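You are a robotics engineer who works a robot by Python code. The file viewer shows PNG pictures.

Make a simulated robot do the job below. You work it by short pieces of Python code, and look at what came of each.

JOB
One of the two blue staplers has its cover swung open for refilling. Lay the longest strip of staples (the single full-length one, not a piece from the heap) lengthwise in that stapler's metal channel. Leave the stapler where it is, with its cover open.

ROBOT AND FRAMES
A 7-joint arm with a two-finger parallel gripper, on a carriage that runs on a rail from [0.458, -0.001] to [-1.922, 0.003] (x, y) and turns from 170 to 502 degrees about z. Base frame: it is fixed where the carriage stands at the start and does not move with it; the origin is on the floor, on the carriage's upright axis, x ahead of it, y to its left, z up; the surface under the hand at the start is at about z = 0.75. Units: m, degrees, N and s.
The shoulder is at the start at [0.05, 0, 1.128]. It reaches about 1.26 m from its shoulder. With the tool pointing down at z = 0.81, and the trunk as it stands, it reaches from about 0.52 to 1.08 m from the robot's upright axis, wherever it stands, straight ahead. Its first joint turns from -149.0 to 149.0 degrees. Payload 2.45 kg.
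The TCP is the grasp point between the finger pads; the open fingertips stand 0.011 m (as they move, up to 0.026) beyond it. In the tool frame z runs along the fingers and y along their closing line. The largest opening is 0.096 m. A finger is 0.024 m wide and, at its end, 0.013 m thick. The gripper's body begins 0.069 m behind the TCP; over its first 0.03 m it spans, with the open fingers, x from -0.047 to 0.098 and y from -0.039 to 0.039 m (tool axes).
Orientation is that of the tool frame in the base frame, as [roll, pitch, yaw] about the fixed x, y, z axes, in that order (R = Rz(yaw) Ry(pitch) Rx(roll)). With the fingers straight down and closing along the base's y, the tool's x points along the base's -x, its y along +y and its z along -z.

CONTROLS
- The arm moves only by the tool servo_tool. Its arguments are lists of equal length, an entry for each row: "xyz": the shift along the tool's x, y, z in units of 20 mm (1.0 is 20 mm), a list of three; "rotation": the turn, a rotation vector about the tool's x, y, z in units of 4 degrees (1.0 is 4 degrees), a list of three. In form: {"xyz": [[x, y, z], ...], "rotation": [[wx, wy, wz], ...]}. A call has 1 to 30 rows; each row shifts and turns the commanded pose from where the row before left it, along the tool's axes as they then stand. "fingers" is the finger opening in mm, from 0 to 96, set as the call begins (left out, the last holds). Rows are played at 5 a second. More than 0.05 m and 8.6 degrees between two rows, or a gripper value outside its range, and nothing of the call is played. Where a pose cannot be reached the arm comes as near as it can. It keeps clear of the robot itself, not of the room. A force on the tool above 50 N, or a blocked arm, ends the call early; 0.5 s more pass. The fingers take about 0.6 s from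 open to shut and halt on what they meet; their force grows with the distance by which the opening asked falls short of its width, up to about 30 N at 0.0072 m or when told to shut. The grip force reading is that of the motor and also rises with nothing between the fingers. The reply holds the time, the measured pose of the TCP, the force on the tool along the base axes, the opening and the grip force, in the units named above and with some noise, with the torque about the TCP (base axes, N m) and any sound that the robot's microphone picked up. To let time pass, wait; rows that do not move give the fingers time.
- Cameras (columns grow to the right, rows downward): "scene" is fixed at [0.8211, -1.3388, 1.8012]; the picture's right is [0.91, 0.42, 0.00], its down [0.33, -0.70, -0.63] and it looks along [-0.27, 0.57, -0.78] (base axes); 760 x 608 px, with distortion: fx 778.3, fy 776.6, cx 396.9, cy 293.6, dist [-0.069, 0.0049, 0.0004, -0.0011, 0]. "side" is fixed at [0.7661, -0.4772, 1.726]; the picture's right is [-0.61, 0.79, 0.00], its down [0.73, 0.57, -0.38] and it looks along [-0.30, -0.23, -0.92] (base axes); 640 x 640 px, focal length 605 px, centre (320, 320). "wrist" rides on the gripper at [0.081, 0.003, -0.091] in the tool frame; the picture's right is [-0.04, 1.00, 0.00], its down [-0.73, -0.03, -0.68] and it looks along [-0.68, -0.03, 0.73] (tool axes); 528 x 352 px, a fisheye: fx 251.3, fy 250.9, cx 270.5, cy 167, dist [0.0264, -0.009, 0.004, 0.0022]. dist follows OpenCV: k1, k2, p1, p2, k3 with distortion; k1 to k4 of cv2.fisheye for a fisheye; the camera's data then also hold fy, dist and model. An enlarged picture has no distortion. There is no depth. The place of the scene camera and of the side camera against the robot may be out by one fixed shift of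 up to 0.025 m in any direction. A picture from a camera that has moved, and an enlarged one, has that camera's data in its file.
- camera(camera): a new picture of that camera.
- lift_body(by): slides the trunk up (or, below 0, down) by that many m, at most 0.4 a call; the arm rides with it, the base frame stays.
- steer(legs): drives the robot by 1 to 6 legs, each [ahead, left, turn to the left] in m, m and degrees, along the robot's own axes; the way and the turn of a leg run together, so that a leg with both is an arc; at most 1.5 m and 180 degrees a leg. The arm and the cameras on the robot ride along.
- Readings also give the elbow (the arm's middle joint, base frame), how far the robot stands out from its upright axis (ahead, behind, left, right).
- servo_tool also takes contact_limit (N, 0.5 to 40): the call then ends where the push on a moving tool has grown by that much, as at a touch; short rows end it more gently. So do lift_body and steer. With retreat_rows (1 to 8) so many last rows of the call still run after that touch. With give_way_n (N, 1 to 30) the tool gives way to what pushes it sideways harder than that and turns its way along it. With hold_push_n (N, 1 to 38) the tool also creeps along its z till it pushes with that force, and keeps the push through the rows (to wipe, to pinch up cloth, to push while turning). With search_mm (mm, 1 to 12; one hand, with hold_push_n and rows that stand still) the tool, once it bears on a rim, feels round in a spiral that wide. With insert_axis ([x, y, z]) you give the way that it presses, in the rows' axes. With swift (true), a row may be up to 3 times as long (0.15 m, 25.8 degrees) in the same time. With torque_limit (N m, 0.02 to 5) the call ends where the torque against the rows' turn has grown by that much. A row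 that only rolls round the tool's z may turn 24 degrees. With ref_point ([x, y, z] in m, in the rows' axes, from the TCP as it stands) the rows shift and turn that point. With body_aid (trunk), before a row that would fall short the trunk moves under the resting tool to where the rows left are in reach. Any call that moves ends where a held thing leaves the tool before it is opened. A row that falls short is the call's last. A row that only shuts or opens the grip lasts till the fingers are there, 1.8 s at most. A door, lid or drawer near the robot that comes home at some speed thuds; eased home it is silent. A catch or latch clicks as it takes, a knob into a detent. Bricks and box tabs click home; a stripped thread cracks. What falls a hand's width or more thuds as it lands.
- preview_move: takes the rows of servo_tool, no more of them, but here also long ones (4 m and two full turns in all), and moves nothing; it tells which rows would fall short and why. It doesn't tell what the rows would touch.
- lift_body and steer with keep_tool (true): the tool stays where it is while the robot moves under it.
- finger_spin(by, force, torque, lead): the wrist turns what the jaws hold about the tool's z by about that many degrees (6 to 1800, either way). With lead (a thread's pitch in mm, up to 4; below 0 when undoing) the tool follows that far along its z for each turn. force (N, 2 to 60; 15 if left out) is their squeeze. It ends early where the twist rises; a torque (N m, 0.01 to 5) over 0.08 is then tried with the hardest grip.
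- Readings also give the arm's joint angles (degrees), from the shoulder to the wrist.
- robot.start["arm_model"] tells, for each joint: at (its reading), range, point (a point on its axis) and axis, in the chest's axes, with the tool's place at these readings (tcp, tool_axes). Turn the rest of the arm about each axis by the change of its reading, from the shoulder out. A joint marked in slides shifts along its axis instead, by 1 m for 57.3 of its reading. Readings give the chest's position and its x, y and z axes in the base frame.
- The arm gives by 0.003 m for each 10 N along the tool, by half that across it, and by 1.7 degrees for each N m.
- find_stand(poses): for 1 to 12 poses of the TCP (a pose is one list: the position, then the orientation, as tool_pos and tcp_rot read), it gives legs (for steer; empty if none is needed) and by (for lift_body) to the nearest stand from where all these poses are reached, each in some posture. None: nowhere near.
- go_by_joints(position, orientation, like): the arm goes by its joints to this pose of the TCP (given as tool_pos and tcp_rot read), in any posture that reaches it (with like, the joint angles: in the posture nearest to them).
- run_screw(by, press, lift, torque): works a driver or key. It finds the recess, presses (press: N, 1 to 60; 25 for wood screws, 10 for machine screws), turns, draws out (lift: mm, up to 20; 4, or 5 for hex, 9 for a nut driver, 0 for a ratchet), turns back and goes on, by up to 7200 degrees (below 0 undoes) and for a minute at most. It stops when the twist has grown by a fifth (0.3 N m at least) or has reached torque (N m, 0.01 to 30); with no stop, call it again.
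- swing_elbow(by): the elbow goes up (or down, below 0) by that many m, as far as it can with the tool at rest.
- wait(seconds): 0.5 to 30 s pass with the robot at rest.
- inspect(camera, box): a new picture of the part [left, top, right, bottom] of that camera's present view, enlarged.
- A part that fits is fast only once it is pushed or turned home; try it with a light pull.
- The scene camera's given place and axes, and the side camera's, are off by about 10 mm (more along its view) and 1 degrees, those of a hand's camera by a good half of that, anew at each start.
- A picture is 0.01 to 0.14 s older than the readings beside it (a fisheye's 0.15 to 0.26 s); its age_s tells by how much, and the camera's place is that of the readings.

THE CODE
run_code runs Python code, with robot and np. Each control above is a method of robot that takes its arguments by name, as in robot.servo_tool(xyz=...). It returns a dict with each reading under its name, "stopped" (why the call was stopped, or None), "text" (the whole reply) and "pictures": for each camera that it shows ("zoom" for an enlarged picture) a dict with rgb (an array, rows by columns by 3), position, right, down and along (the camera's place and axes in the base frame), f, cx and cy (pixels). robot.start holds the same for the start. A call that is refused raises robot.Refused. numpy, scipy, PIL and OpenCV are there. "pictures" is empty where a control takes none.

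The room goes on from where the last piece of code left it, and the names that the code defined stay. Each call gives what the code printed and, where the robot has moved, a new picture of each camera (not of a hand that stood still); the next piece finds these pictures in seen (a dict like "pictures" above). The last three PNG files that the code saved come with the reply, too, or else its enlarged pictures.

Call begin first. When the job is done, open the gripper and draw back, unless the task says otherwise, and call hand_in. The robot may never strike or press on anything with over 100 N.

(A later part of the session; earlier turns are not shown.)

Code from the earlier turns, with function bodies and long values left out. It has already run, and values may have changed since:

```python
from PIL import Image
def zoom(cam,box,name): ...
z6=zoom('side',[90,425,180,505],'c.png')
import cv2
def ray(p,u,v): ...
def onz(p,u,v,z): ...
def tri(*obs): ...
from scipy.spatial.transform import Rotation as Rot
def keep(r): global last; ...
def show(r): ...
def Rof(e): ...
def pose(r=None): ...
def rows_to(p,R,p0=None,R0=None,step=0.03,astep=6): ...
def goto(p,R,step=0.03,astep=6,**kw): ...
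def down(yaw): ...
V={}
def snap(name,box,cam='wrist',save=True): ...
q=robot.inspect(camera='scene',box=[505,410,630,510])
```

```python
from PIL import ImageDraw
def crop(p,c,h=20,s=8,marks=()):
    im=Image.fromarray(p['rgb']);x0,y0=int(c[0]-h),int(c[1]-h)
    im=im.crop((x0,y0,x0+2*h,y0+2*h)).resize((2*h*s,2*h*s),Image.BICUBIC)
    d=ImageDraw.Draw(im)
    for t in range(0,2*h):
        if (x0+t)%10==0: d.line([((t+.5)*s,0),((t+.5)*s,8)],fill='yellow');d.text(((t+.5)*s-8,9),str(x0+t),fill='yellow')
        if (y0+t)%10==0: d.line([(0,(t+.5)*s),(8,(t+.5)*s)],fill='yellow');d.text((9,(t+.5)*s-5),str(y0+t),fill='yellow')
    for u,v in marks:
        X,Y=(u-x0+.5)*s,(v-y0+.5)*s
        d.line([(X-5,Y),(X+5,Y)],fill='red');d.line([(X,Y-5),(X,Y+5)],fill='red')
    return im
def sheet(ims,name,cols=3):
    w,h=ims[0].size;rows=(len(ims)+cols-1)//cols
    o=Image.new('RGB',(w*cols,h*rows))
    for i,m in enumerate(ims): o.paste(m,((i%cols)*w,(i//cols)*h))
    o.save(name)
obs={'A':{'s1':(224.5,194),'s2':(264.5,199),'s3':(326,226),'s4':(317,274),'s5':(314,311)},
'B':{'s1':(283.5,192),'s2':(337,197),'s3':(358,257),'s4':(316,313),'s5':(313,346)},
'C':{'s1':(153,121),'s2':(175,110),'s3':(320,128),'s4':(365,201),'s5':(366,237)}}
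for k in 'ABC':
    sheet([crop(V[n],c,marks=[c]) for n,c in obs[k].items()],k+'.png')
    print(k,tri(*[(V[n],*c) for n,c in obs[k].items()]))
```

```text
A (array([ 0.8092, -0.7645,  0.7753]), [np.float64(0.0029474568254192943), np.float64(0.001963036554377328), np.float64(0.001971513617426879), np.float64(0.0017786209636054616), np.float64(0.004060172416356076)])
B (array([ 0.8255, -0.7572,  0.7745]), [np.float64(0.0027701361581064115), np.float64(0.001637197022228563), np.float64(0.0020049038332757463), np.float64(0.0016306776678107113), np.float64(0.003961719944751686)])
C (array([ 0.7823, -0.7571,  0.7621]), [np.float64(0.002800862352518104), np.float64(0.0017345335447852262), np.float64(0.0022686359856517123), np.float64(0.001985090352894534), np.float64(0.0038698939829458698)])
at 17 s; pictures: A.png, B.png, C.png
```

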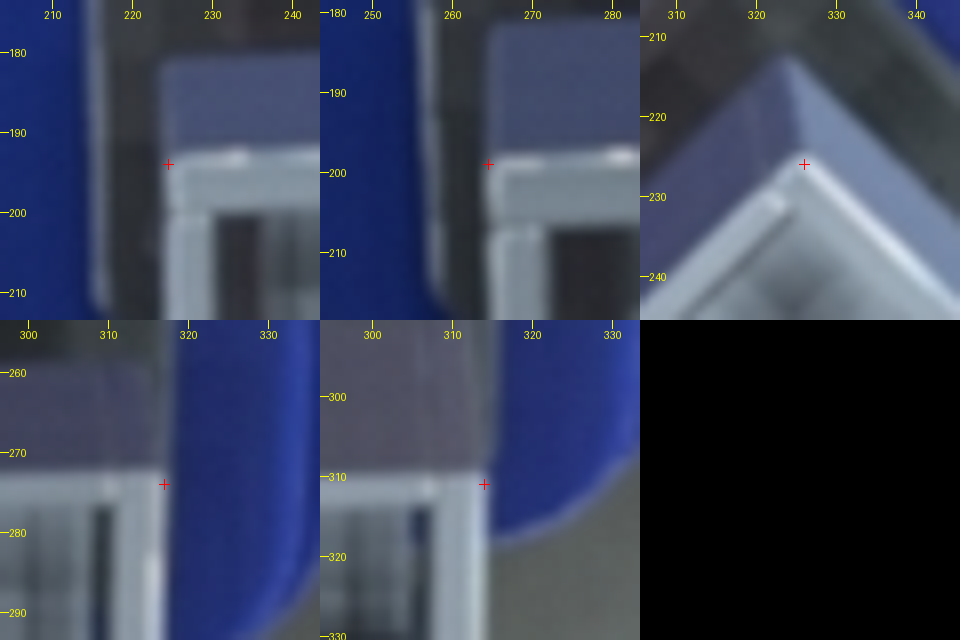

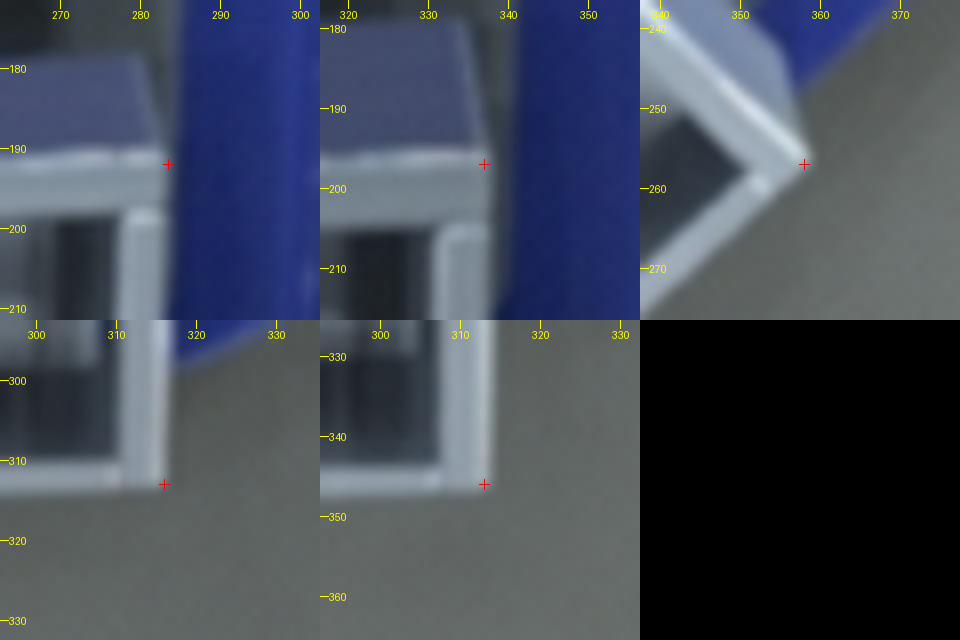

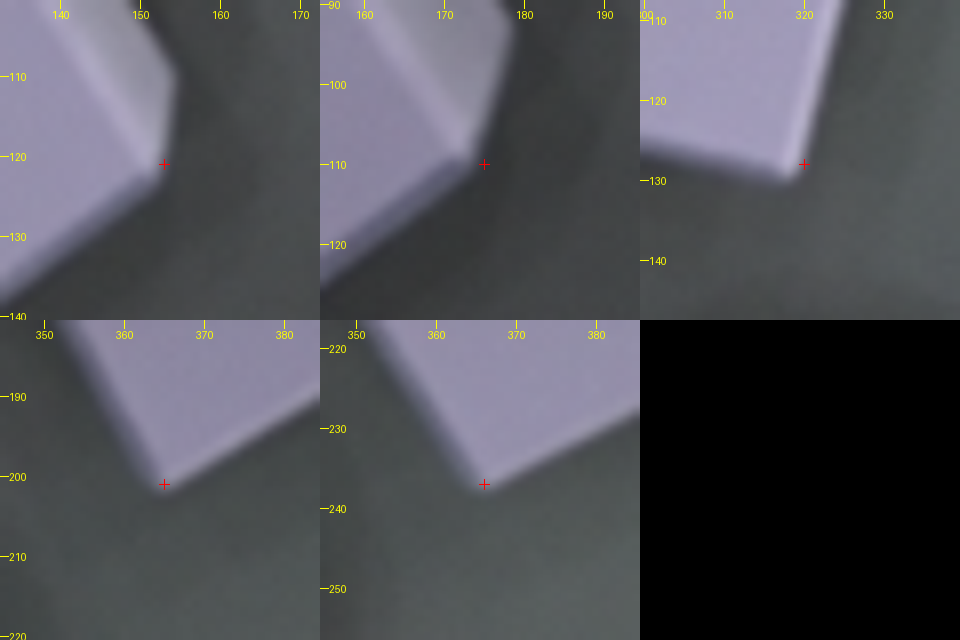

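```python
obs={'A':{'s1':(224.3,192.7),'s2':(264.3,198),'s3':(326,224.5),'s4':(317,272.5),'s5':(314.2,309.7)},
'B':{'s1':(283.2,190.3),'s2':(337.5,195.2),'s3':(359,256.5),'s4':(316.2,313.8),'s5':(313.8,347)},
'C':{'s1':(152.3,122.8),'s2':(173.3,110.5),'s3':(319,130),'s4':(365,202),'s5':(366,238)}}
goto([0.765,-0.79,0.90],down(205))
goto([0.595,-0.494,0.90],down(205))
goto([0.595,-0.494,0.84],down(215))
snap('t1',[190,20,350,180])
goto([0.595,-0.494,0.84],down(95))
snap('t2',[190,20,350,180])
goto([0.595,-0.494,0.84],down(155.7))
snap('t3',[190,20,350,180])
```

```text
{'stopped': None, 'time': 18.4, 'tool_pos': [0.7654, -0.7914, 0.9011], 'tcp_rot': [-180.0, -0.1, -155.1], 'force': [0.3, -0.6, 0.4], 'moment': [0.0, -0.01, -0.02], 'grip_width': 0.0703, 'finger_force': 0.1}
{'stopped': None, 'time': 21.4, 'tool_pos': [0.5943, -0.4934, 0.9018], 'tcp_rot': [-179.9, -0.1, -155.1], 'force': [0.1, -0.4, -0.3], 'moment': [0.02, -0.01, -0.02], 'grip_width': 0.0703, 'finger_force': 0.1}
{'stopped': None, 'time': 22.5, 'tool_pos': [0.5948, -0.496, 0.8384], 'tcp_rot': [179.9, 0.4, -145.0], 'force': [-0.2, -1.0, 0.0], 'moment': [0.01, -0.03, 0.0], 'grip_width': 0.0703, 'finger_force': 0.0}
t1 (528, 528, 3) {'position': array([ 0.5264, -0.5412,  0.9264]), 'right': array([-0.5405,  0.8413,  0.0009]), 'down': array([0.6142, 0.3939, 0.6838]), 'along': array([ 0.575 ,  0.3702, -0.7297]), 'f': 712.1, 'cx': 265.6, 'cy': 487.7, 'age_s': 0.182, 'tool_pos': array([ 0.5947, -0.496 ,  0.8383]), 'tcp_rot': [179.9, 0.4, -145.0], 'grip': 0.0703}
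{'stopped': None, 'time': 27.7, 'tool_pos': [0.5961, -0.4919, 0.8408], 'tcp_rot': [179.8, -0.2, 95.3], 'force': [1.7, -0.3, 0.1], 'moment': [0.02, 0.01, 0.0], 'grip_width': 0.0703, 'finger_force': 0.0}
t2 (528, 528, 3) {'position': array([ 0.5921, -0.4108,  0.9301]), 'right': array([0.9986, 0.0527, 0.0011]), 'down': array([ 0.0381, -0.735 ,  0.677 ]), 'along': array([ 0.0364, -0.676 , -0.736 ]), 'f': 712.1, 'cx': 265.6, 'cy': 487.7, 'age_s': 0.192, 'tool_pos': array([ 0.5957, -0.492 ,  0.8405]), 'tcp_rot': [179.8, -0.2, 95.3], 'grip': 0.0703}
{'stopped': None, 'time': 30.9, 'tool_pos': [0.5941, -0.4933, 0.8421], 'tcp_rot': [-179.8, -0.1, 155.5], 'force': [-0.2, -0.3, 0.6], 'moment': [-0.01, 0.01, -0.02], 'grip_width': 0.0703, 'finger_force': 0.1}
t3 (528, 528, 3) {'position': array([ 0.5218, -0.4581,  0.93  ]), 'right': array([ 0.4511,  0.8925, -0.0006]), 'down': array([ 0.6567, -0.3315,  0.6774]), 'along': array([ 0.6043, -0.3059, -0.7356]), 'f': 712.1, 'cx': 265.6, 'cy': 487.7, 'age_s': 0.199, 'tool_pos': array([ 0.5941, -0.4933,  0.8421]), 'tcp_rot': [-179.8, -0.1, 155.5], 'grip': 0.0703}
at 31 s; pictures: scene, wrist, side, t1.png, t2.png, t3.png
```

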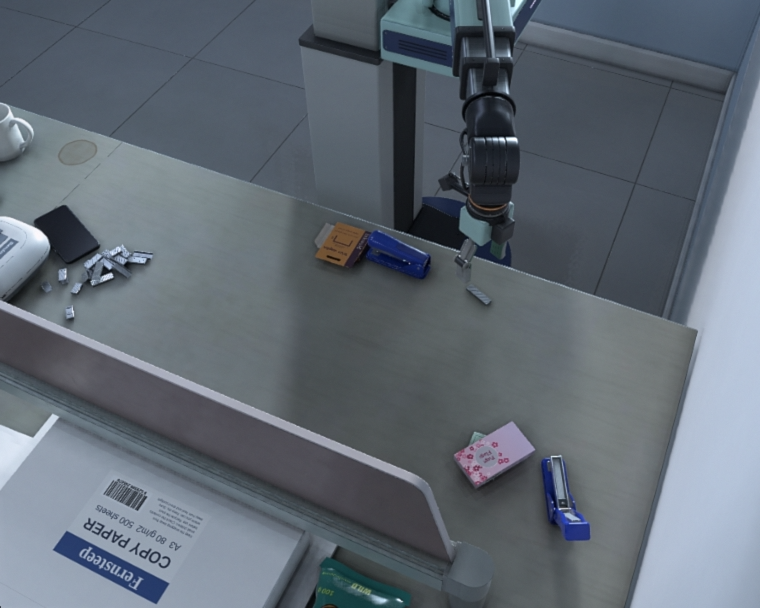

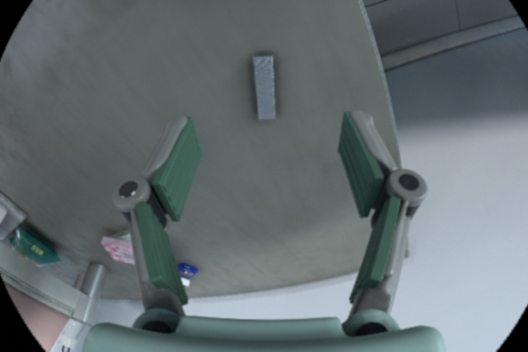

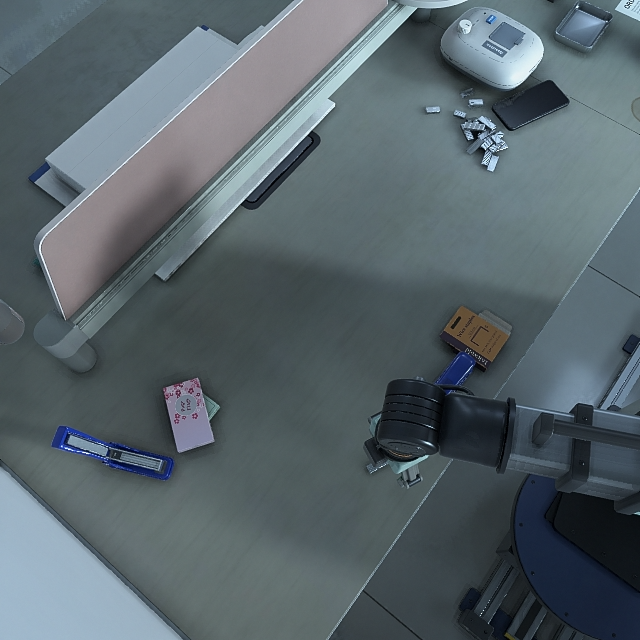

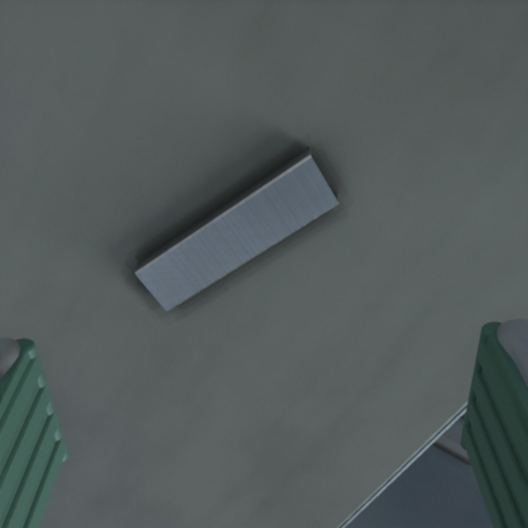

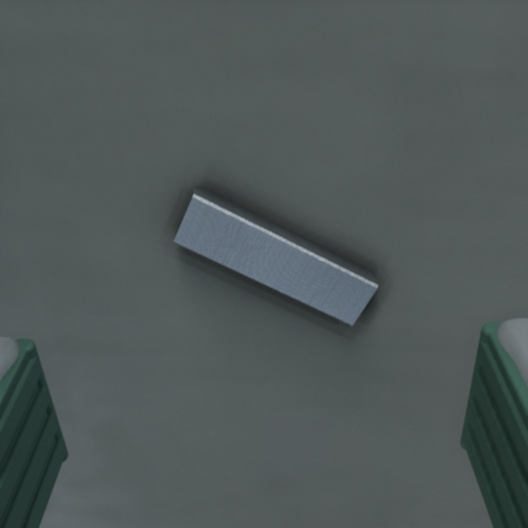

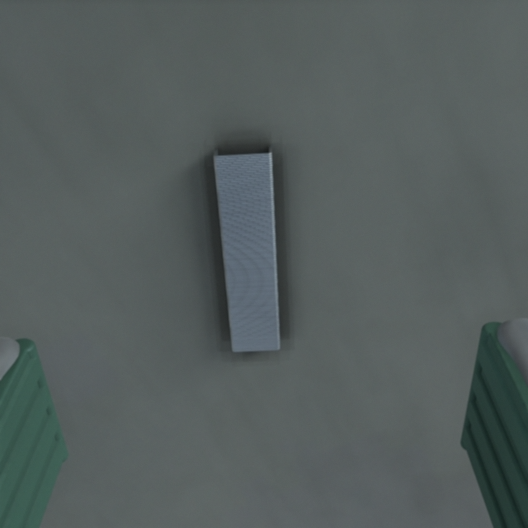

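```python
from scipy.ndimage import map_coordinates, gaussian_filter
from scipy.optimize import least_squares
def edge(p,a,b,w=3,sign=0,frac=(0.12,0.88),chan=None,sig=0.7):
    g=p['rgb'].astype(float)
    g=g.mean(2) if chan is None else g@np.array(chan,float)
    g=gaussian_filter(g,sig)
    a=np.array(a,float);b=np.array(b,float);L=np.linalg.norm(b-a);t=(b-a)/L;n=np.array([-t[1],t[0]])
    ss=np.arange(-w,w+.01,.1);pts=[]
    for f in np.linspace(*frac,25):
        c=a+(b-a)*f
        prof=0
        for dt in (-1,0,1):
            P=c[None]+ss[:,None]*n+dt*t
            prof=prof+map_coordinates(g,[P[:,1],P[:,0]],order=3,mode='nearest')
        d=np.gradient(prof);d=np.abs(d) if sign==0 else d*sign
        pts.append((f*L,ss[np.argmax(d)]))
    pts=np.array(pts);m=np.ones(len(pts),bool)
    for _ in range(4):
        co=np.polyfit(pts[m,0],pts[m,1],1);e=np.abs(np.polyval(co,pts[:,0])-pts[:,1]);m=e<=max(0.25,np.percentile(e,70))
    return a+n*co[1], b+n*np.polyval(co,L)
def inter(l1,l2):
    h=lambda l:np.cross([*l[0],1],[*l[1],1])
    x=np.cross(h(l1),h(l2));return x[:2]/x[2]
def quad(p,c,w=3,chan=(0,0,1)):
    ls=[edge(p,c[i],c[(i+1)%4],w,sign=1,chan=chan) for i in range(4)]
    return [inter(ls[i-1],ls[i]) for i in range(4)]
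Q={'t1':[(310,154),(339,202.5),(167,311),(135,272)],'t2':[(174,240.5),(193.5,193),(378.5,285),(353,325.5)],'t3':[(214,155),(271.5,153),(280,349.5),(232,351.5)]}
for n,c in Q.items():
    c=quad(V[n],c);print(n,np.round(c,1).tolist())
    for i in range(4): obs.setdefault('P%d'%(i+1),{})[n]=tuple(c[i])
def camfix(p,x):
    Rt=Rof(p['tcp_rot']).as_matrix()
    Rc=np.array([p['right'],p['down'],p['along']]).T
    U,_,Vt=np.linalg.svd(Rc);Rc=U@Vt
    Rn=Rc@Rot.from_rotvec(np.radians(x[3:6])).as_matrix()
    q=dict(p);q['position']=np.array(p['position'])+Rt@(np.array(x[:3])/1000)
    q['right'],q['down'],q['along']=Rn.T
    return q
def proj(p,X):
    d=np.array(X)-p['position']
    return np.array([p['cx']+p['f']*(d@p['right'])/(d@p['along']),p['cy']+p['f']*(d@p['down'])/(d@p['along'])]).T
def bundle(obs,verbose=True):
    ks=list(obs);vs=sorted({n for k in ks for n in obs[k]})
    X0=np.concatenate([tri(*[(V[n],*c) for n,c in obs[k].items()])[0] for k in ks])*1000
    def res(x):
        he=x[:6];X=x[6:6+3*len(ks)].reshape(-1,3)/1000;dv=x[6+3*len(ks):].reshape(-1,6)
        cams={n:camfix(V[n],he+dv[i]) for i,n in enumerate(vs)}
        r=[(proj(cams[n],X[i])-np.array(c)-0.5)/0.5 for i,k in enumerate(ks) for n,c in obs[k].items()]
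        return np.concatenate(r+[he[:3]/4,he[3:]/0.5,(dv[:,:3]/0.2).ravel(),(dv[:,3:]/0.05).ravel()])
    s=least_squares(res,np.concatenate([np.zeros(6),X0,np.zeros(6*len(vs))]))
    cov=np.linalg.inv(s.jac.T@s.jac);sd=np.sqrt(np.diag(cov))
    X=s.x[6:6+3*len(ks)].reshape(-1,3)/1000
    if verbose:
        print('he',s.x[:6],'sd',sd[:6],'cost',s.cost)
        for i,k in enumerate(ks): print(k,X[i],sd[6+3*i:9+3*i])
        print(dict(zip(vs,np.round(s.x[6+3*len(ks):].reshape(-1,6),2).tolist())))
    return s.x[:6],dict(zip(ks,X))
HE,PT=bundle(obs)
print(np.linalg.norm(PT['P1']-PT['P2']),np.linalg.norm(PT['P3']-PT['P2']),np.linalg.norm(PT['A']-PT['B']))
```

```text
t1 [[309.8, 153.9], [338.9, 203.3], [166.5, 311.5], [133.3, 272.4]]
t2 [[172.8, 241.2], [193.4, 193.2], [378.9, 285.1], [352.1, 325.4]]
t3 [[213.0, 155.5], [271.4, 152.3], [279.9, 349.6], [231.9, 351.6]]
he [-10.2387   4.427   -0.7027  -0.3272  -1.2763   0.0892] sd [1.0441 0.7865 3.9643 0.2289 0.28   0.3101] cost 20.839626752998242
A [ 0.8103 -0.7669  0.7949] [0.273  0.3073 4.1729]
B [ 0.8251 -0.7602  0.7949] [0.3168 0.3773 4.1715]
C [ 0.7861 -0.7604  0.7848] [0.3589 0.3482 4.1994]
P1 [ 0.575  -0.4965  0.7618] [0.2743 0.2719 4.3478]
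P2 [ 0.5804 -0.4846  0.7618] [0.262  0.2671 4.3499]
P3 [ 0.6272 -0.506   0.7617] [0.4259 0.2743 4.3501]
P4 [ 0.6217 -0.5179  0.7618] [0.4072 0.3167 4.3492]
{'s1': [-0.1, -0.32, -0.01, -0.03, -0.07, -0.04], 's2': [0.08, 0.11, -0.04, 0.02, 0.01, 0.02], 's3': [-0.14, 0.34, -0.1, -0.03, 0.07, 0.02], 's4': [0.09, 0.03, 0.07, 0.02, 0.0, -0.0], 's5': [0.04, -0.15, 0.08, 0.02, -0.03, -0.0], 't1': [0.06, -0.05, -0.04, 0.01, -0.01, -0.0], 't2': [-0.01, -0.08, -0.05, -0.01, -0.02, 0.01], 't3': [-0.05, 0.13, 0.08, 0.01, 0.04, -0.0]}
0.01312543138974971 0.05145957758718488 0.016211307179957033
at 31 s; pictures: none, as the robot has not moved
```

```python
cs=(PT['P1']+PT['P2']+PT['P3']+PT['P4'])/4
dd=(PT['P1']+PT['P2']-PT['P3']-PT['P4']);ys=np.degrees(np.arctan2(dd[1],dd[0]));print(cs,ys)
goto([0.595,-0.535,0.80],down(ys),fingers=12)
snap('t4',[220,40,380,200])
goto([0.595,-0.535,0.788],down(ys))
r=keep(robot.wait(seconds=1));show(r)
r=keep(robot.servo_tool(xyz=[[0,0,0.05]]*28,rotation=[[0,0,0]]*28,contact_limit=3));print(r['text'])
r=keep(robot.wait(seconds=1));show(r)
```

```text
[ 0.6011 -0.5012  0.7618] 155.36541409431268
{'stopped': None, 'time': 32.3, 'tool_pos': [0.5959, -0.5368, 0.7996], 'tcp_rot': [-179.9, -0.2, 155.5], 'force': [0.2, 0.6, 0.1], 'moment': [0.03, -0.02, -0.02], 'grip_width': 0.0116, 'finger_force': 0.1}
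t4 (528, 528, 3) {'position': array([ 0.5242, -0.4998,  0.8895]), 'right': array([ 0.4494,  0.8933, -0.0031]), 'down': array([ 0.6585, -0.3289,  0.6769]), 'along': array([ 0.6037, -0.3063, -0.736 ]), 'f': 722.9, 'cx': 160.5, 'cy': 426.1, 'age_s': 0.202, 'tool_pos': array([ 0.5959, -0.5369,  0.7994]), 'tcp_rot': [-179.9, -0.1, 155.5], 'grip': 0.0116}
{'stopped': None, 'time': 33.7, 'tool_pos': [0.5958, -0.5341, 0.7861], 'tcp_rot': [-179.9, -0.1, 155.5], 'force': [0.2, 0.1, -0.1], 'moment': [-0.02, -0.01, -0.01], 'grip_width': 0.0116, 'finger_force': 0.0}
{'stopped': None, 'time': 34.7, 'tool_pos': [0.5959, -0.5341, 0.786], 'tcp_rot': [180.0, -0.1, 155.4], 'force': [-1.3, 0.4, 0.2], 'moment': [-0.04, 0.03, -0.02], 'grip_width': 0.0116, 'finger_force': 0.1}
time: 38.0
tool_pos: [0.5945, -0.5326, 0.7762]
tcp_rot: [180.0, -0.1, 155.4]
force: [0.3, -0.2, -0.4]
moment: [0.01, -0.04, -0.03]
grip_width: 0.0116
finger_force: 0.1
joint angles: [67.2, 76.8, 3.8, 3.8, -0.1, -76.9, -42.6]
elbow: [0.5543, -0.4449, 1.0146]
joints allow a turn about the tool's z of: [210.0, -130.0]
trunk travel left (down, up): [-0.633, 0.077]
robot x, y, heading: [0.3202, 0.0006, 0.0]
stands out: [0.348, 2.453, 0.27, 0.581]
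chest position: [0.3207, -0.0011, 1.1289]
chest axes: [[1.0, 0.0016, 0.0], [-0.0016, 1.0, 0.0], [0.0, 0.0, 1.0]]
stopped in row 14: the force on the tool changed by as much as was asked; the commanded pose now lies on the row's line, as far along as the tool got
{'stopped': None, 'time': 39.0, 'tool_pos': [0.5928, -0.5326, 0.776], 'tcp_rot': [180.0, -0.1, 155.4], 'force': [0.6, -0.1, -0.5], 'moment': [0.01, -0.01, 0.01], 'grip_width': 0.0116, 'finger_force': 0.0}
at 39 s; pictures: scene, wrist, side, t4.png
```

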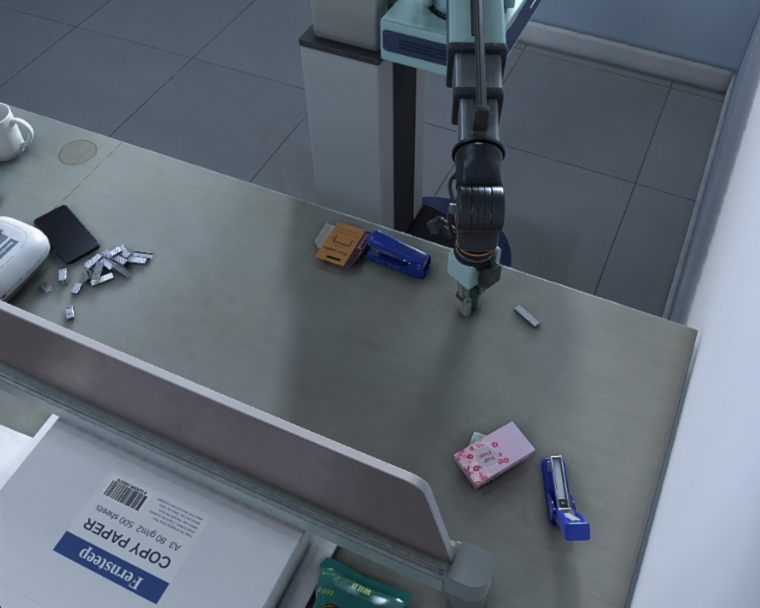

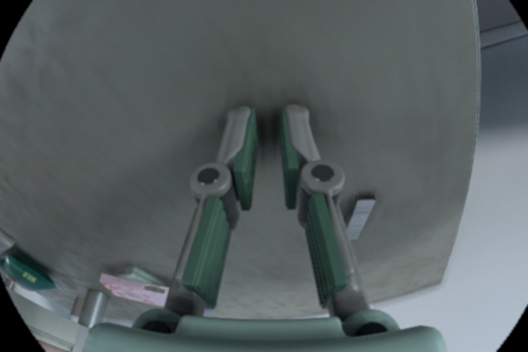

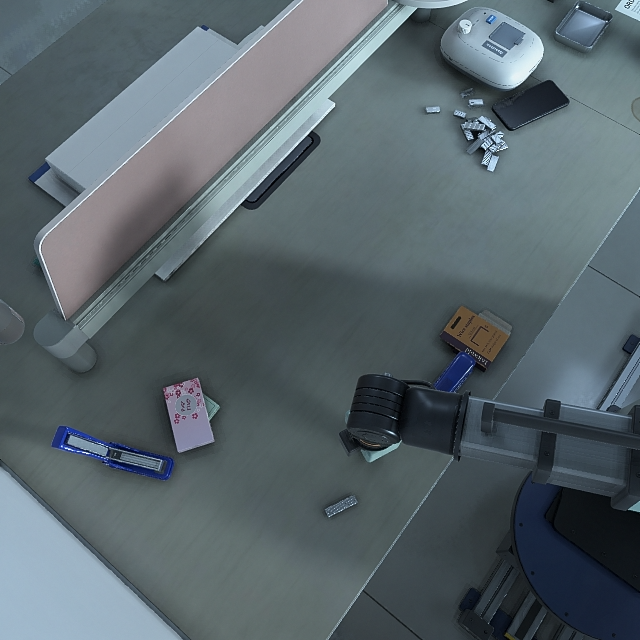

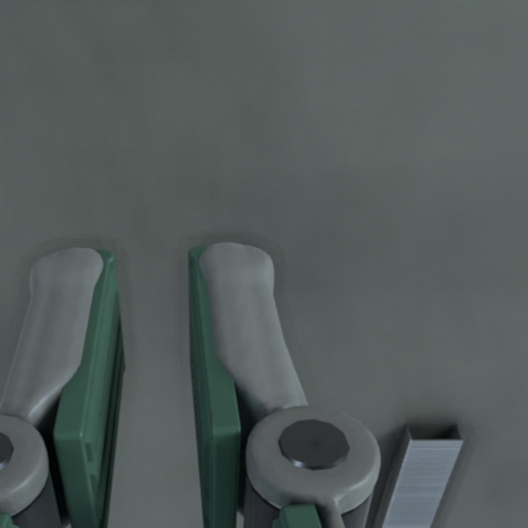

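```python
def step(d,rot=(0,0,0),hold=3,**kw):
    # d: base-frame shift in m; rot: tool-axes degrees
    p0,R0=pose()
    v=(R0.inv().apply(np.array(d,float))/0.02).tolist()
    r=keep(robot.servo_tool(xyz=[v]+[[0,0,0]]*hold,rotation=[(np.array(rot)/4).tolist()]+[[0,0,0]]*hold,**kw))
    show(r);return r
for i in range(6):
    r=step([0,0,-0.0004],hold=5)
    if r['force'][2]>3: break
step([0,0,0.004]);step([0,0,0.03])
z7=zoom('side',[290,455,390,555],'a.png')
z8=zoom('side',[90,425,180,505],'b.png')
print(np.abs(z8['rgb'].astype(float)-z6['rgb']).mean())
z9=zoom('scene',[487,282,567,350],'c.png')
```

```text
{'stopped': None, 'time': 41.0, 'tool_pos': [0.5945, -0.5324, 0.775], 'tcp_rot': [180.0, -0.1, 155.4], 'force': [-0.5, -0.4, 0.2], 'moment': [0.01, -0.02, 0.0], 'grip_width': 0.0116, 'finger_force': 0.0}
{'stopped': None, 'time': 42.2, 'tool_pos': [0.5957, -0.5336, 0.7757], 'tcp_rot': [180.0, -0.1, 155.4], 'force': [-0.5, 0.4, 0.6], 'moment': [0.01, 0.05, -0.01], 'grip_width': 0.0116, 'finger_force': 0.0}
{'stopped': None, 'time': 43.5, 'tool_pos': [0.5957, -0.5336, 0.7756], 'tcp_rot': [180.0, -0.1, 155.4], 'force': [0.3, -0.1, 3.1], 'moment': [-0.01, -0.03, -0.01], 'grip_width': 0.0116, 'finger_force': 0.0}
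{'stopped': None, 'time': 44.4, 'tool_pos': [0.595, -0.5341, 0.78], 'tcp_rot': [180.0, -0.1, 155.4], 'force': [0.5, -0.2, 0.3], 'moment': [0.02, 0.0, 0.0], 'grip_width': 0.0116, 'finger_force': 0.1}
{'stopped': None, 'time': 45.3, 'tool_pos': [0.5947, -0.533, 0.8078], 'tcp_rot': [180.0, -0.1, 155.4], 'force': [-0.2, 0.3, 0.1], 'moment': [0.01, 0.0, 0.0], 'grip_width': 0.0116, 'finger_force': 0.1}
a.png (640, 640, 3) {'position': array([ 0.7661, -0.4772,  1.726 ]), 'right': array([-0.6121,  0.7908,  0.    ]), 'down': array([ 0.7306,  0.5656, -0.3824]), 'along': array([-0.3024, -0.2341, -0.924 ]), 'f': 3869.8, 'cx': 192.0, 'cy': -864.0, 'age_s': 0.025}
b.png (640, 640, 3) {'position': array([ 0.7661, -0.4772,  1.726 ]), 'right': array([-0.6121,  0.7908,  0.    ]), 'down': array([ 0.7306,  0.5656, -0.3824]), 'along': array([-0.3024, -0.2341, -0.924 ]), 'f': 4299.8, 'cx': 1635.6, 'cy': -711.1, 'age_s': 0.025}
1.9219148763020832
c.png (607, 760, 3) {'position': array([ 0.8211, -1.3388,  1.8012]), 'right': array([0.9057, 0.4239, 0.    ]), 'down': array([ 0.329 , -0.703 , -0.6305]), 'along': array([-0.2673,  0.5711, -0.7762]), 'f': 6902.5, 'cx': -777.7, 'cy': 103.3, 'age_s': 0.024}
at 45 s; pictures: scene, wrist, side, a.png, b.png, c.png
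```

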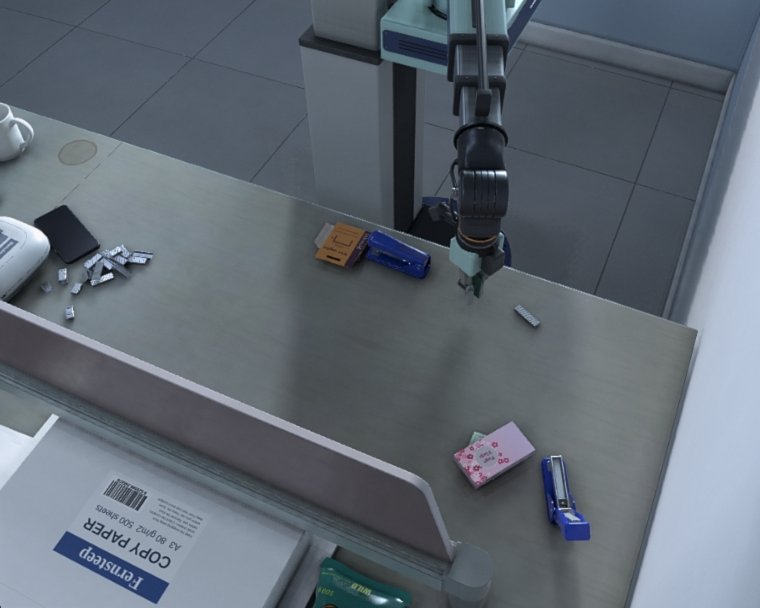

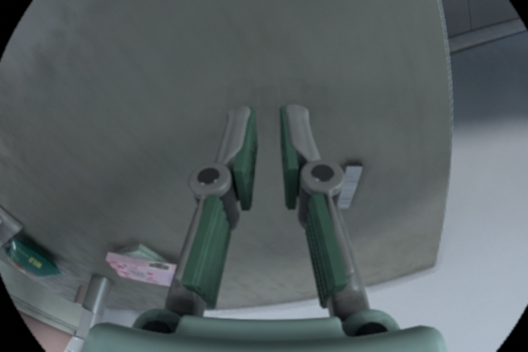

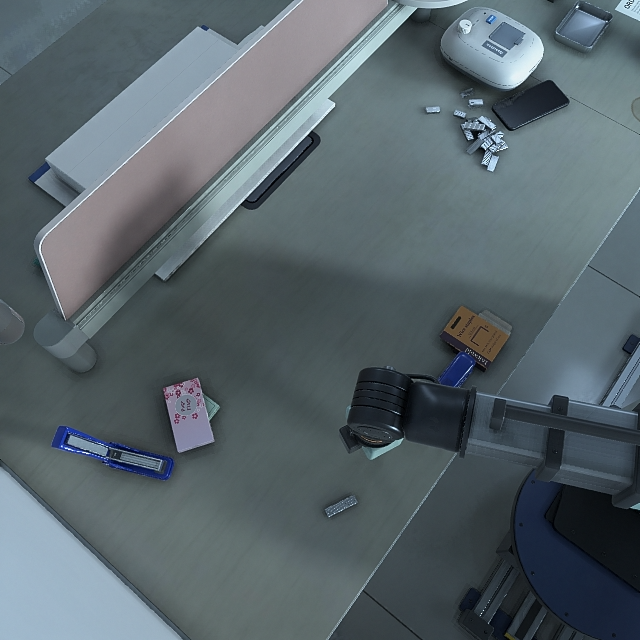

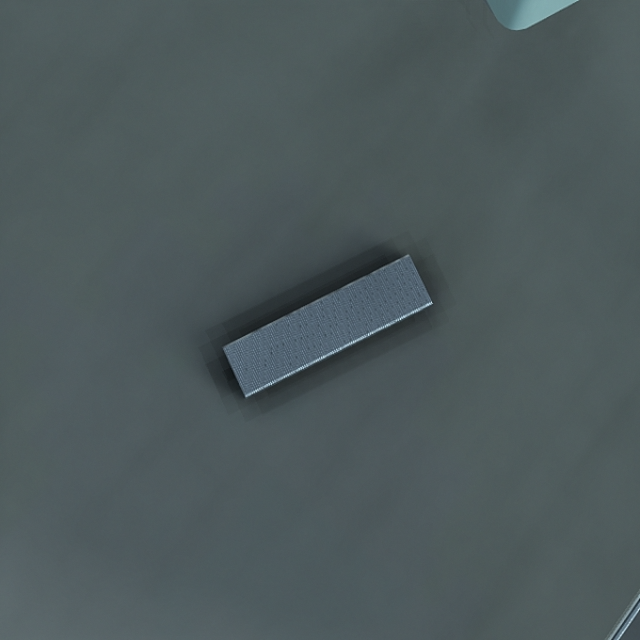

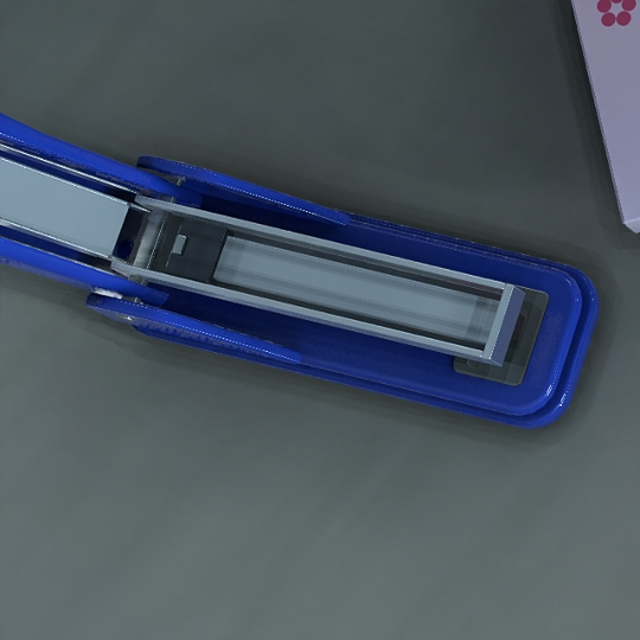

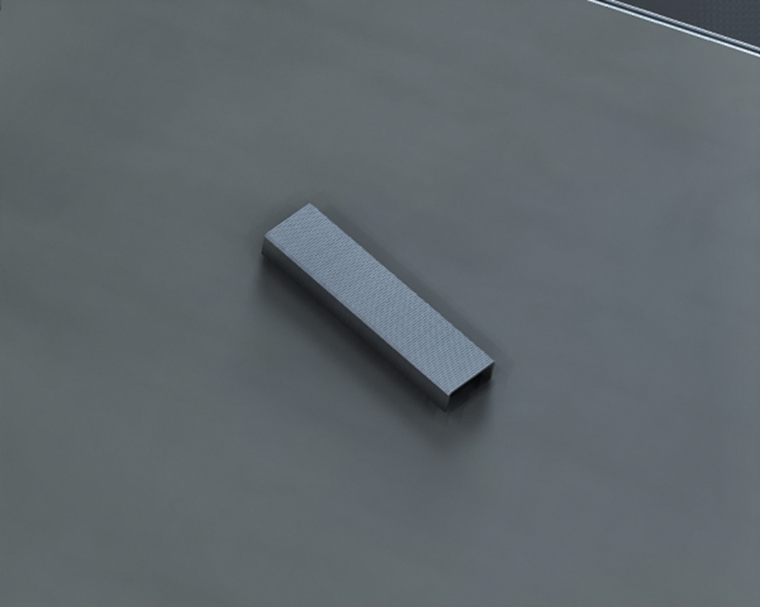

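```python
c=np.array([onz(z7,u,v,0.756) for u,v in [(222,345),(245,397),(432,304),(409,254)]]);print(c)
c1=c.mean(0)+np.array([0.0201,-0.0046,0]);print(c1)
d=c[2]+c[3]-c[0]-c[1];print(np.degrees(np.arctan2(d[1],d[0])))
goto([0.595,-0.533,0.83],down(ys),fingers=30)
goto([c1[0],c1[1],0.83],down(ys))
goto([c1[0],c1[1],0.81],down(ys))
snap('u1',[210,40,330,160])
```

```text
[[ 0.6928 -0.5249  0.756 ]
 [ 0.6988 -0.5132  0.756 ]
 [ 0.6543 -0.4906  0.756 ]
 [ 0.6483 -0.5019  0.756 ]]
[ 0.6936 -0.5122  0.756 ]
152.88592346914191
{'stopped': None, 'time': 46.2, 'tool_pos': [0.5958, -0.5331, 0.8306], 'tcp_rot': [180.0, -0.1, 155.4], 'force': [0.1, 1.2, 0.7], 'moment': [0.04, -0.01, -0.04], 'grip_width': 0.0296, 'finger_force': 0.0}
{'stopped': None, 'time': 47.6, 'tool_pos': [0.6913, -0.5126, 0.8304], 'tcp_rot': [179.8, 0.0, 155.5], 'force': [0.1, 0.0, 0.1], 'moment': [-0.01, 0.01, 0.02], 'grip_width': 0.0296, 'finger_force': 0.1}
{'stopped': None, 'time': 48.4, 'tool_pos': [0.6946, -0.5125, 0.8109], 'tcp_rot': [-179.9, 0.4, 155.0], 'force': [0.1, 0.0, 0.3], 'moment': [-0.03, 0.0, 0.0], 'grip_width': 0.0296, 'finger_force': 0.2}
u1 (528, 528, 3) {'position': array([ 0.621 , -0.476 ,  0.9001]), 'right': array([ 0.4581,  0.8889, -0.0006]), 'down': array([ 0.6485, -0.3338,  0.6842]), 'along': array([ 0.6079, -0.3138, -0.7293]), 'f': 989.5, 'cx': 266.1, 'cy': 555.3, 'age_s': 0.184, 'tool_pos': array([ 0.6945, -0.5124,  0.8108]), 'tcp_rot': [-179.9, 0.5, 155.0], 'grip': 0.0296}
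at 49 s; pictures: scene, wrist, side, u1.png
```

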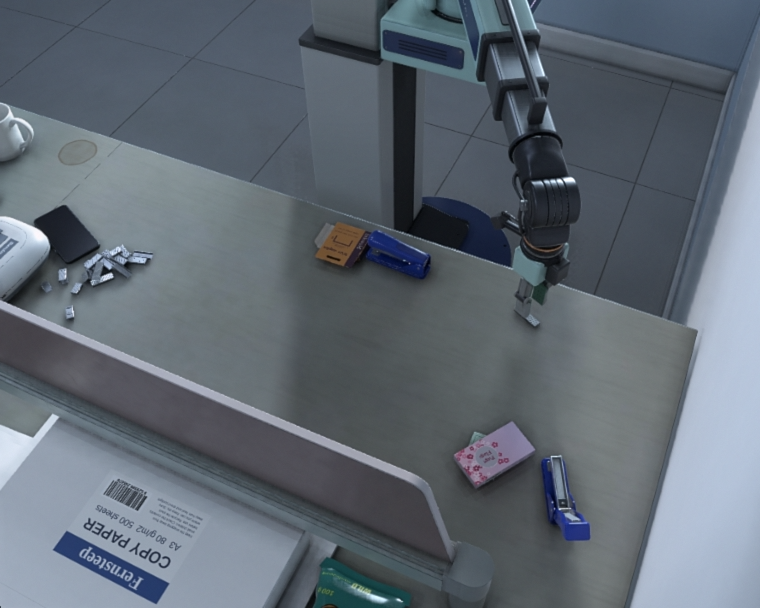

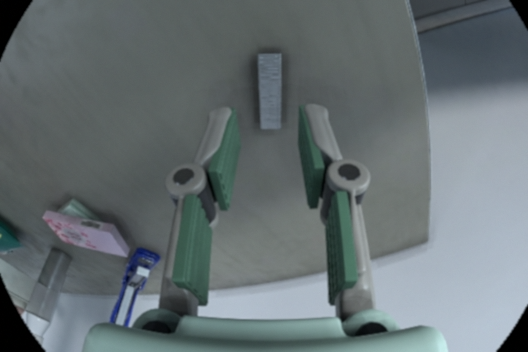

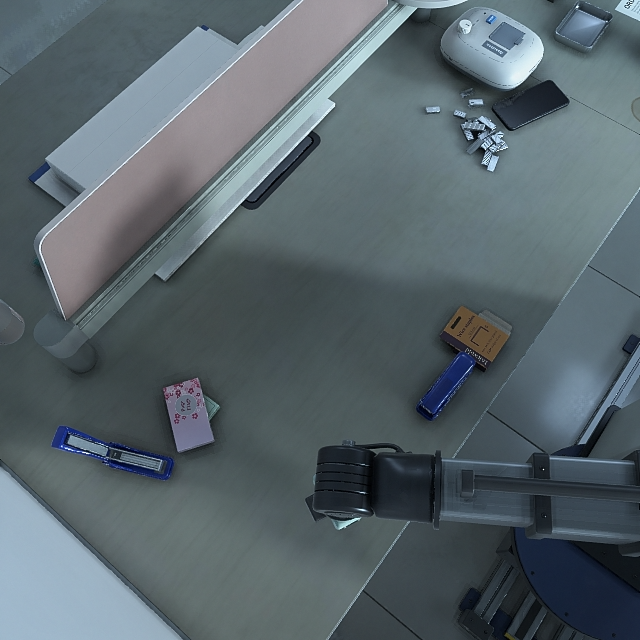

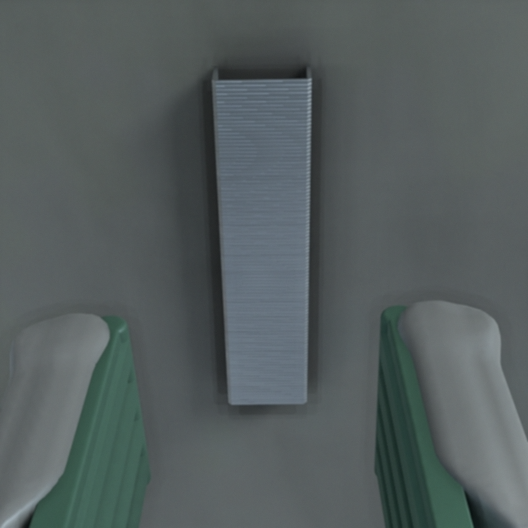

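```python
ZS=0.7618
def qsnap(box,w=0.5):
    r=keep(robot.wait(seconds=w))
    q=robot.inspect(camera='wrist',box=box)
    p=dict(q['pictures']['zoom']);p['tool_pos']=np.array(r['tool_pos']);p['tcp_rot']=r['tcp_rot'];p['grip']=r['grip_width']
    return p
def strip_world(p,guess):
    cf=camfix(p,HE)
    c=[proj(cf,g)-0.5 for g in guess]
    c=quad(p,c,w=6);c=quad(p,c,w=2)
    return np.array([onz(cf,u+.5,v+.5,ZS) for u,v in c])
cf=camfix(V['u1'],HE)
G=np.array([onz(cf,u+.5,v+.5,ZS) for u,v in [(211,80),(312,79),(307,404),(228,405)]])
G=strip_world(V['u1'],G);print(G)
def cy_(G):
    d=G[0]+G[1]-G[2]-G[3];return G.mean(0),np.degrees(np.arctan2(d[1],d[0]))
print(cy_(G))
p00,R00=pose()
def test(dy,dz=0,hold=3):
    r=keep(robot.servo_tool(xyz=[[0,dy/20,dz/20]]+[[0,0,0]]*hold,rotation=[[0,0,0]]*(hold+1)))
    a=R00.inv().apply(np.array(r['tool_pos'])-p00)*1000
    p=qsnap([210,40,330,160]);g=strip_world(p,G)
    print(dy,dz,'read',np.round(a,1),np.round(R00.inv().apply(p['tool_pos']-p00)*1000,1),p['tcp_rot'],'strip',np.round(R00.inv().apply(g.mean(0)-G.mean(0))*1000,2),round(cy_(g)[1],2))
for dy in [0,0,0.3,0.3,0.3,0.3,0.3,0,-0.3,-0.3,-0.3,-0.3,-0.3,0.1,0.1,0.1]:
    test(dy)
```

```text
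[[ 0.6672 -0.5058  0.7618]
 [ 0.6733 -0.494   0.7618]
 [ 0.7195 -0.5178  0.7618]
 [ 0.7136 -0.5297  0.7618]]
(array([ 0.6934, -0.5118,  0.7618]), np.float64(152.72686420518713))
0 0 read [-0.1  0.  -0.1] [-0.1  0.  -0.1] [-179.9, 0.5, 155.0] strip [-0.01  0.03  0.  ] 152.72
0 0 read [-0.1  0.  -0.1] [-0.1  0.  -0.1] [-179.9, 0.5, 155.0] strip [-0.01  0.03  0.  ] 152.73
0.3 0 read [-0.1  0.  -0.1] [-0.1  0.  -0.1] [-179.9, 0.5, 155.0] strip [-0.01  0.03  0.  ] 152.73
0.3 0 read [-1.7  2.5  0.8] [-1.6  2.4  0.8] [-179.9, 0.5, 155.0] strip [-0.18  1.04 -0.  ] 152.66
0.3 0 read [-1.6  2.4  0.8] [-1.6  2.4  0.8] [-179.9, 0.5, 155.0] strip [-0.23  1.02  0.  ] 152.66
0.3 0 read [-1.6  2.4  0.8] [-1.6  2.4  0.8] [-179.9, 0.5, 155.0] strip [-0.22  1.03  0.  ] 152.65
0.3 0 read [-1.1  3.8  0.3] [-1.   3.7  0.3] [-179.9, 0.5, 155.0] strip [-0.24  0.4   0.  ] 152.67
0 0 read [-1.   3.7  0.3] [-1.   3.7  0.3] [-179.9, 0.5, 155.0] strip [-0.23  0.42  0.  ] 152.68
-0.3 0 read [-1.   0.9 -0.3] [-1.   0.9 -0.3] [-179.9, 0.5, 155.0] strip [-0.06  0.21  0.  ] 153.64
-0.3 0 read [-0.7  1.6  0.5] [-0.7  1.6  0.5] [-179.9, 0.5, 155.0] strip [-0.41  0.42  0.  ] 152.66
-0.3 0 read [-0.7  1.6  0.5] [-0.7  1.6  0.5] [-179.9, 0.5, 155.0] strip [-0.4   0.49  0.  ] 152.66
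-0.3 0 read [-0.7  1.6  0.5] [-0.7  1.6  0.5] [-179.9, 0.5, 155.0] strip [-0.4   0.48  0.  ] 152.66
-0.3 0 read [-1.   0.9 -0.2] [-1.1  1.  -0.2] [-179.9, 0.5, 155.0] strip [-0.08 -0.41  0.  ] 152.39
0.1 0 read [-1.1  1.  -0.2] [-1.1  1.  -0.2] [-179.9, 0.5, 155.0] strip [-0.08 -0.5   0.  ] 152.87
0.1 0 read [-1.1  1.  -0.2] [-1.1  1.  -0.2] [-179.9, 0.5, 155.0] strip [-0.86  0.52  0.01] 152.74
0.1 0 read [-1.1  1.  -0.2] [-1.1  1.  -0.2] [-179.9, 0.5, 155.0] strip [-0.85  0.51  0.01] 152.74
at 71 s; pictures: scene, wrist, side, 114_zoom.png, 117_zoom.png, 120_zoom.png
```

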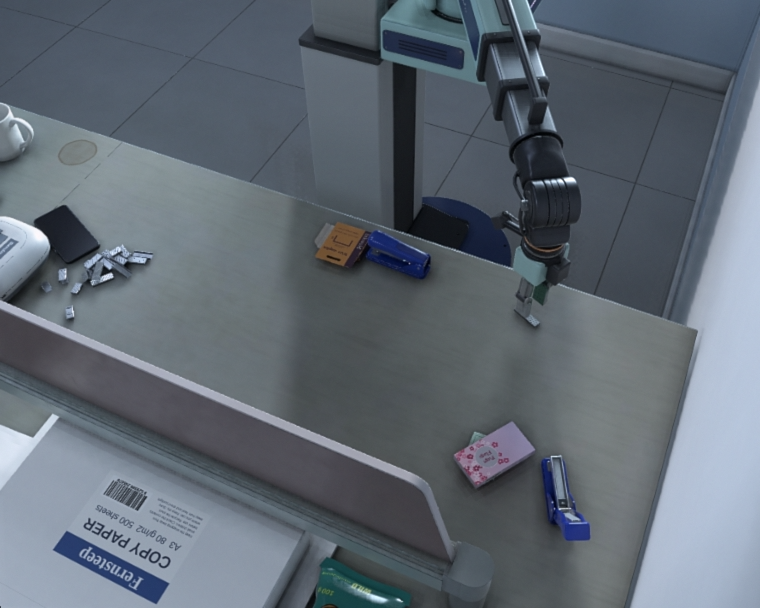

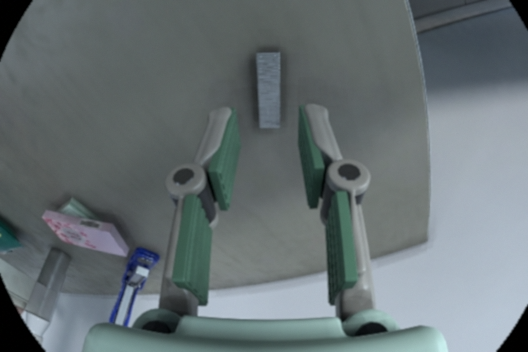

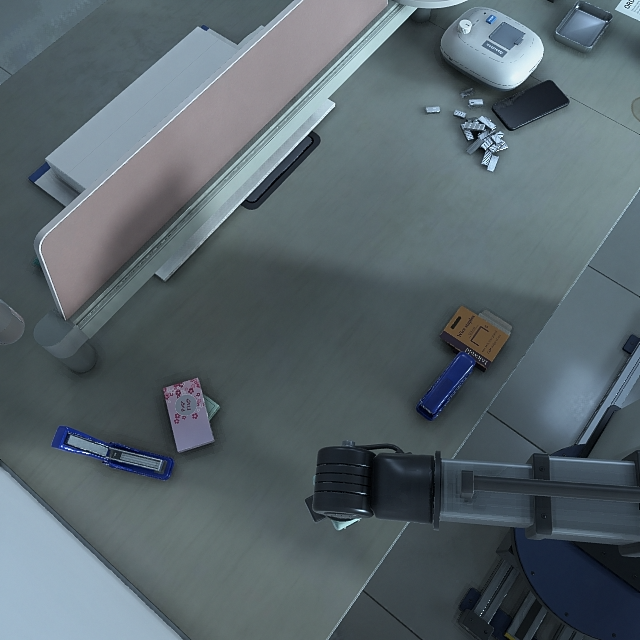

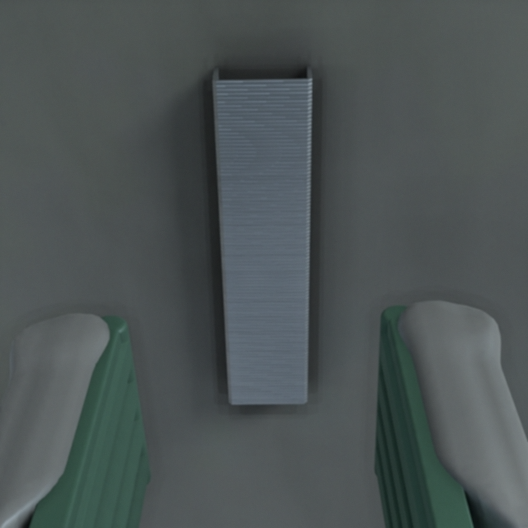

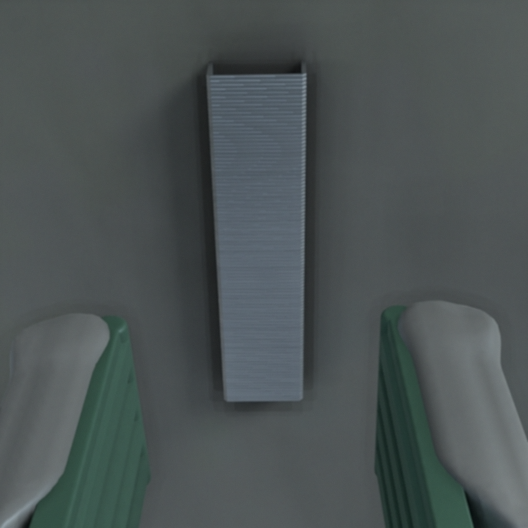

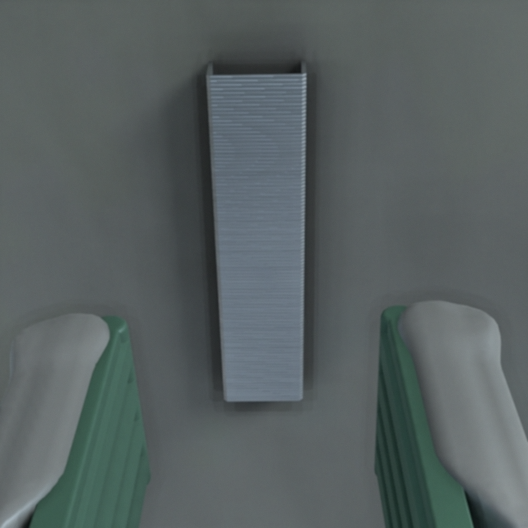

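```python
import datetime
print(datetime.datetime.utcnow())
def gray(p): return cv2.GaussianBlur(p['rgb'].astype(np.float32).mean(2),(0,0),1.5)
def shift(a,b,roi,m=40):
    x0,y0,x1,y1=roi
    T=a[y0:y1,x0:x1];X0=max(0,x0-m);Y0=max(0,y0-m);I=b[Y0:y1+m,X0:x1+m]
    s=cv2.matchTemplate(I,T,cv2.TM_CCOEFF_NORMED);j,i=np.unravel_index(s.argmax(),s.shape)
    f=lambda l,c,r:0.5*(l-r)/(l-2*c+r)
    return np.array([X0+i-x0+f(*s[j,i-1:i+2]),Y0+j-y0+f(*s[j-1:j+2,i])])
sb=[300,430,400,530]
w0=qsnap([210,40,330,160]);sd0=robot.inspect(camera='side',box=sb)['pictures']['zoom']
Image.fromarray(sd0['rgb']).save('a.png')
p00,R00=pose();cum=np.zeros(3)
def test(d,hold=3):
    global cum
    cum=cum+d
    r=keep(robot.servo_tool(xyz=[(np.array(d)/20).tolist()]+[[0,0,0]]*hold,rotation=[[0,0,0]]*(hold+1)))
    p=qsnap([210,40,330,160]);s=robot.inspect(camera='side',box=sb)['pictures']['zoom']
    print('cmd',np.round(cum,2),'read',np.round(R00.inv().apply(p['tool_pos']-p00)*1000,1),'wrist mm',np.round(-shift(gray(w0),gray(p),(190,55,330,420))*0.155,2),'side mm',np.round(shift(gray(sd0),gray(s),(90,100,500,580))*0.18,2))
for dy in [0,0.2,0.2,0.2,0.2,0.2,0.2,0.2,0.2,0.2,0.2,-0.2,-0.2,-0.2,-0.2,-0.2,-1,-1,1]:
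    test([0,dy,0])
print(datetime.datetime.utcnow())
```

```text
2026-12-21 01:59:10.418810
cmd [0. 0. 0.] read [0. 0. 0.] wrist mm [0.01 0.01] side mm [-0.    0.01]
cmd [0.  0.2 0. ] read [0. 0. 0.] wrist mm [0.   0.03] side mm [-0.02  0.01]
cmd [0.  0.4 0. ] read [0. 0. 0.] wrist mm [0.02 0.01] side mm [-0.    0.01]
cmd [0.  0.6 0. ] read [0. 0. 0.] wrist mm [ 0.01 -0.  ] side mm [ 0.01 -0.  ]
cmd [0.  0.8 0. ] read [0. 0. 0.] wrist mm [-0.    0.01] side mm [-0.   -0.01]
cmd [0. 1. 0.] read [-0.   0.1  0.1] wrist mm [ 0.66 -0.89] side mm [0.96 0.22]
cmd [0.  1.2 0. ] read [1.4 0.9 0.6] wrist mm [ 0.69 -1.37] side mm [1.08 0.3 ]
cmd [0.  1.4 0. ] read [1.4 0.9 0.6] wrist mm [ 0.69 -1.37] side mm [1.08 0.31]
cmd [0.  1.6 0. ] read [1.4 0.9 0.6] wrist mm [ 0.69 -1.38] side mm [1.08 0.3 ]
cmd [0.  1.8 0. ] read [1.4 0.9 0.6] wrist mm [ 0.7  -1.37] side mm [1.08 0.31]
cmd [0. 2. 0.] read [0.1 1.1 0.3] wrist mm [ 1.55 -0.25] side mm [0.92 1.21]
cmd [0.  1.8 0. ] read [0.1 1.1 0.3] wrist mm [ 1.55 -0.24] side mm [0.9  1.22]
cmd [0.  1.6 0. ] read [0.1 1.1 0.3] wrist mm [ 1.55 -0.23] side mm [0.89 1.22]
cmd [0.  1.4 0. ] read [0.1 1.1 0.3] wrist mm [ 1.53 -0.24] side mm [0.91 1.2 ]
cmd [0.  1.2 0. ] read [0.2 1.  0.3] wrist mm [ 1.53 -0.25] side mm [0.91 1.2 ]
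cmd [0. 1. 0.] read [-1.2  1.   0.8] wrist mm [ 0.38 -0.18] side mm [0.33 0.23]
cmd [0. 0. 0.] read [-1.2  1.   0.8] wrist mm [ 0.38 -0.17] side mm [0.34 0.22]
cmd [ 0. -1.  0.] read [ 0.8 -0.8 -0. ] wrist mm [-0.49 -0.84] side mm [ 0.55 -0.82]
cmd [0. 0. 0.] read [ 0.8 -0.8 -0. ] wrist mm [-0.49 -0.83] side mm [ 0.55 -0.82]
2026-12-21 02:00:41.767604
at 98 s; pictures: scene, wrist, side, a.png
```

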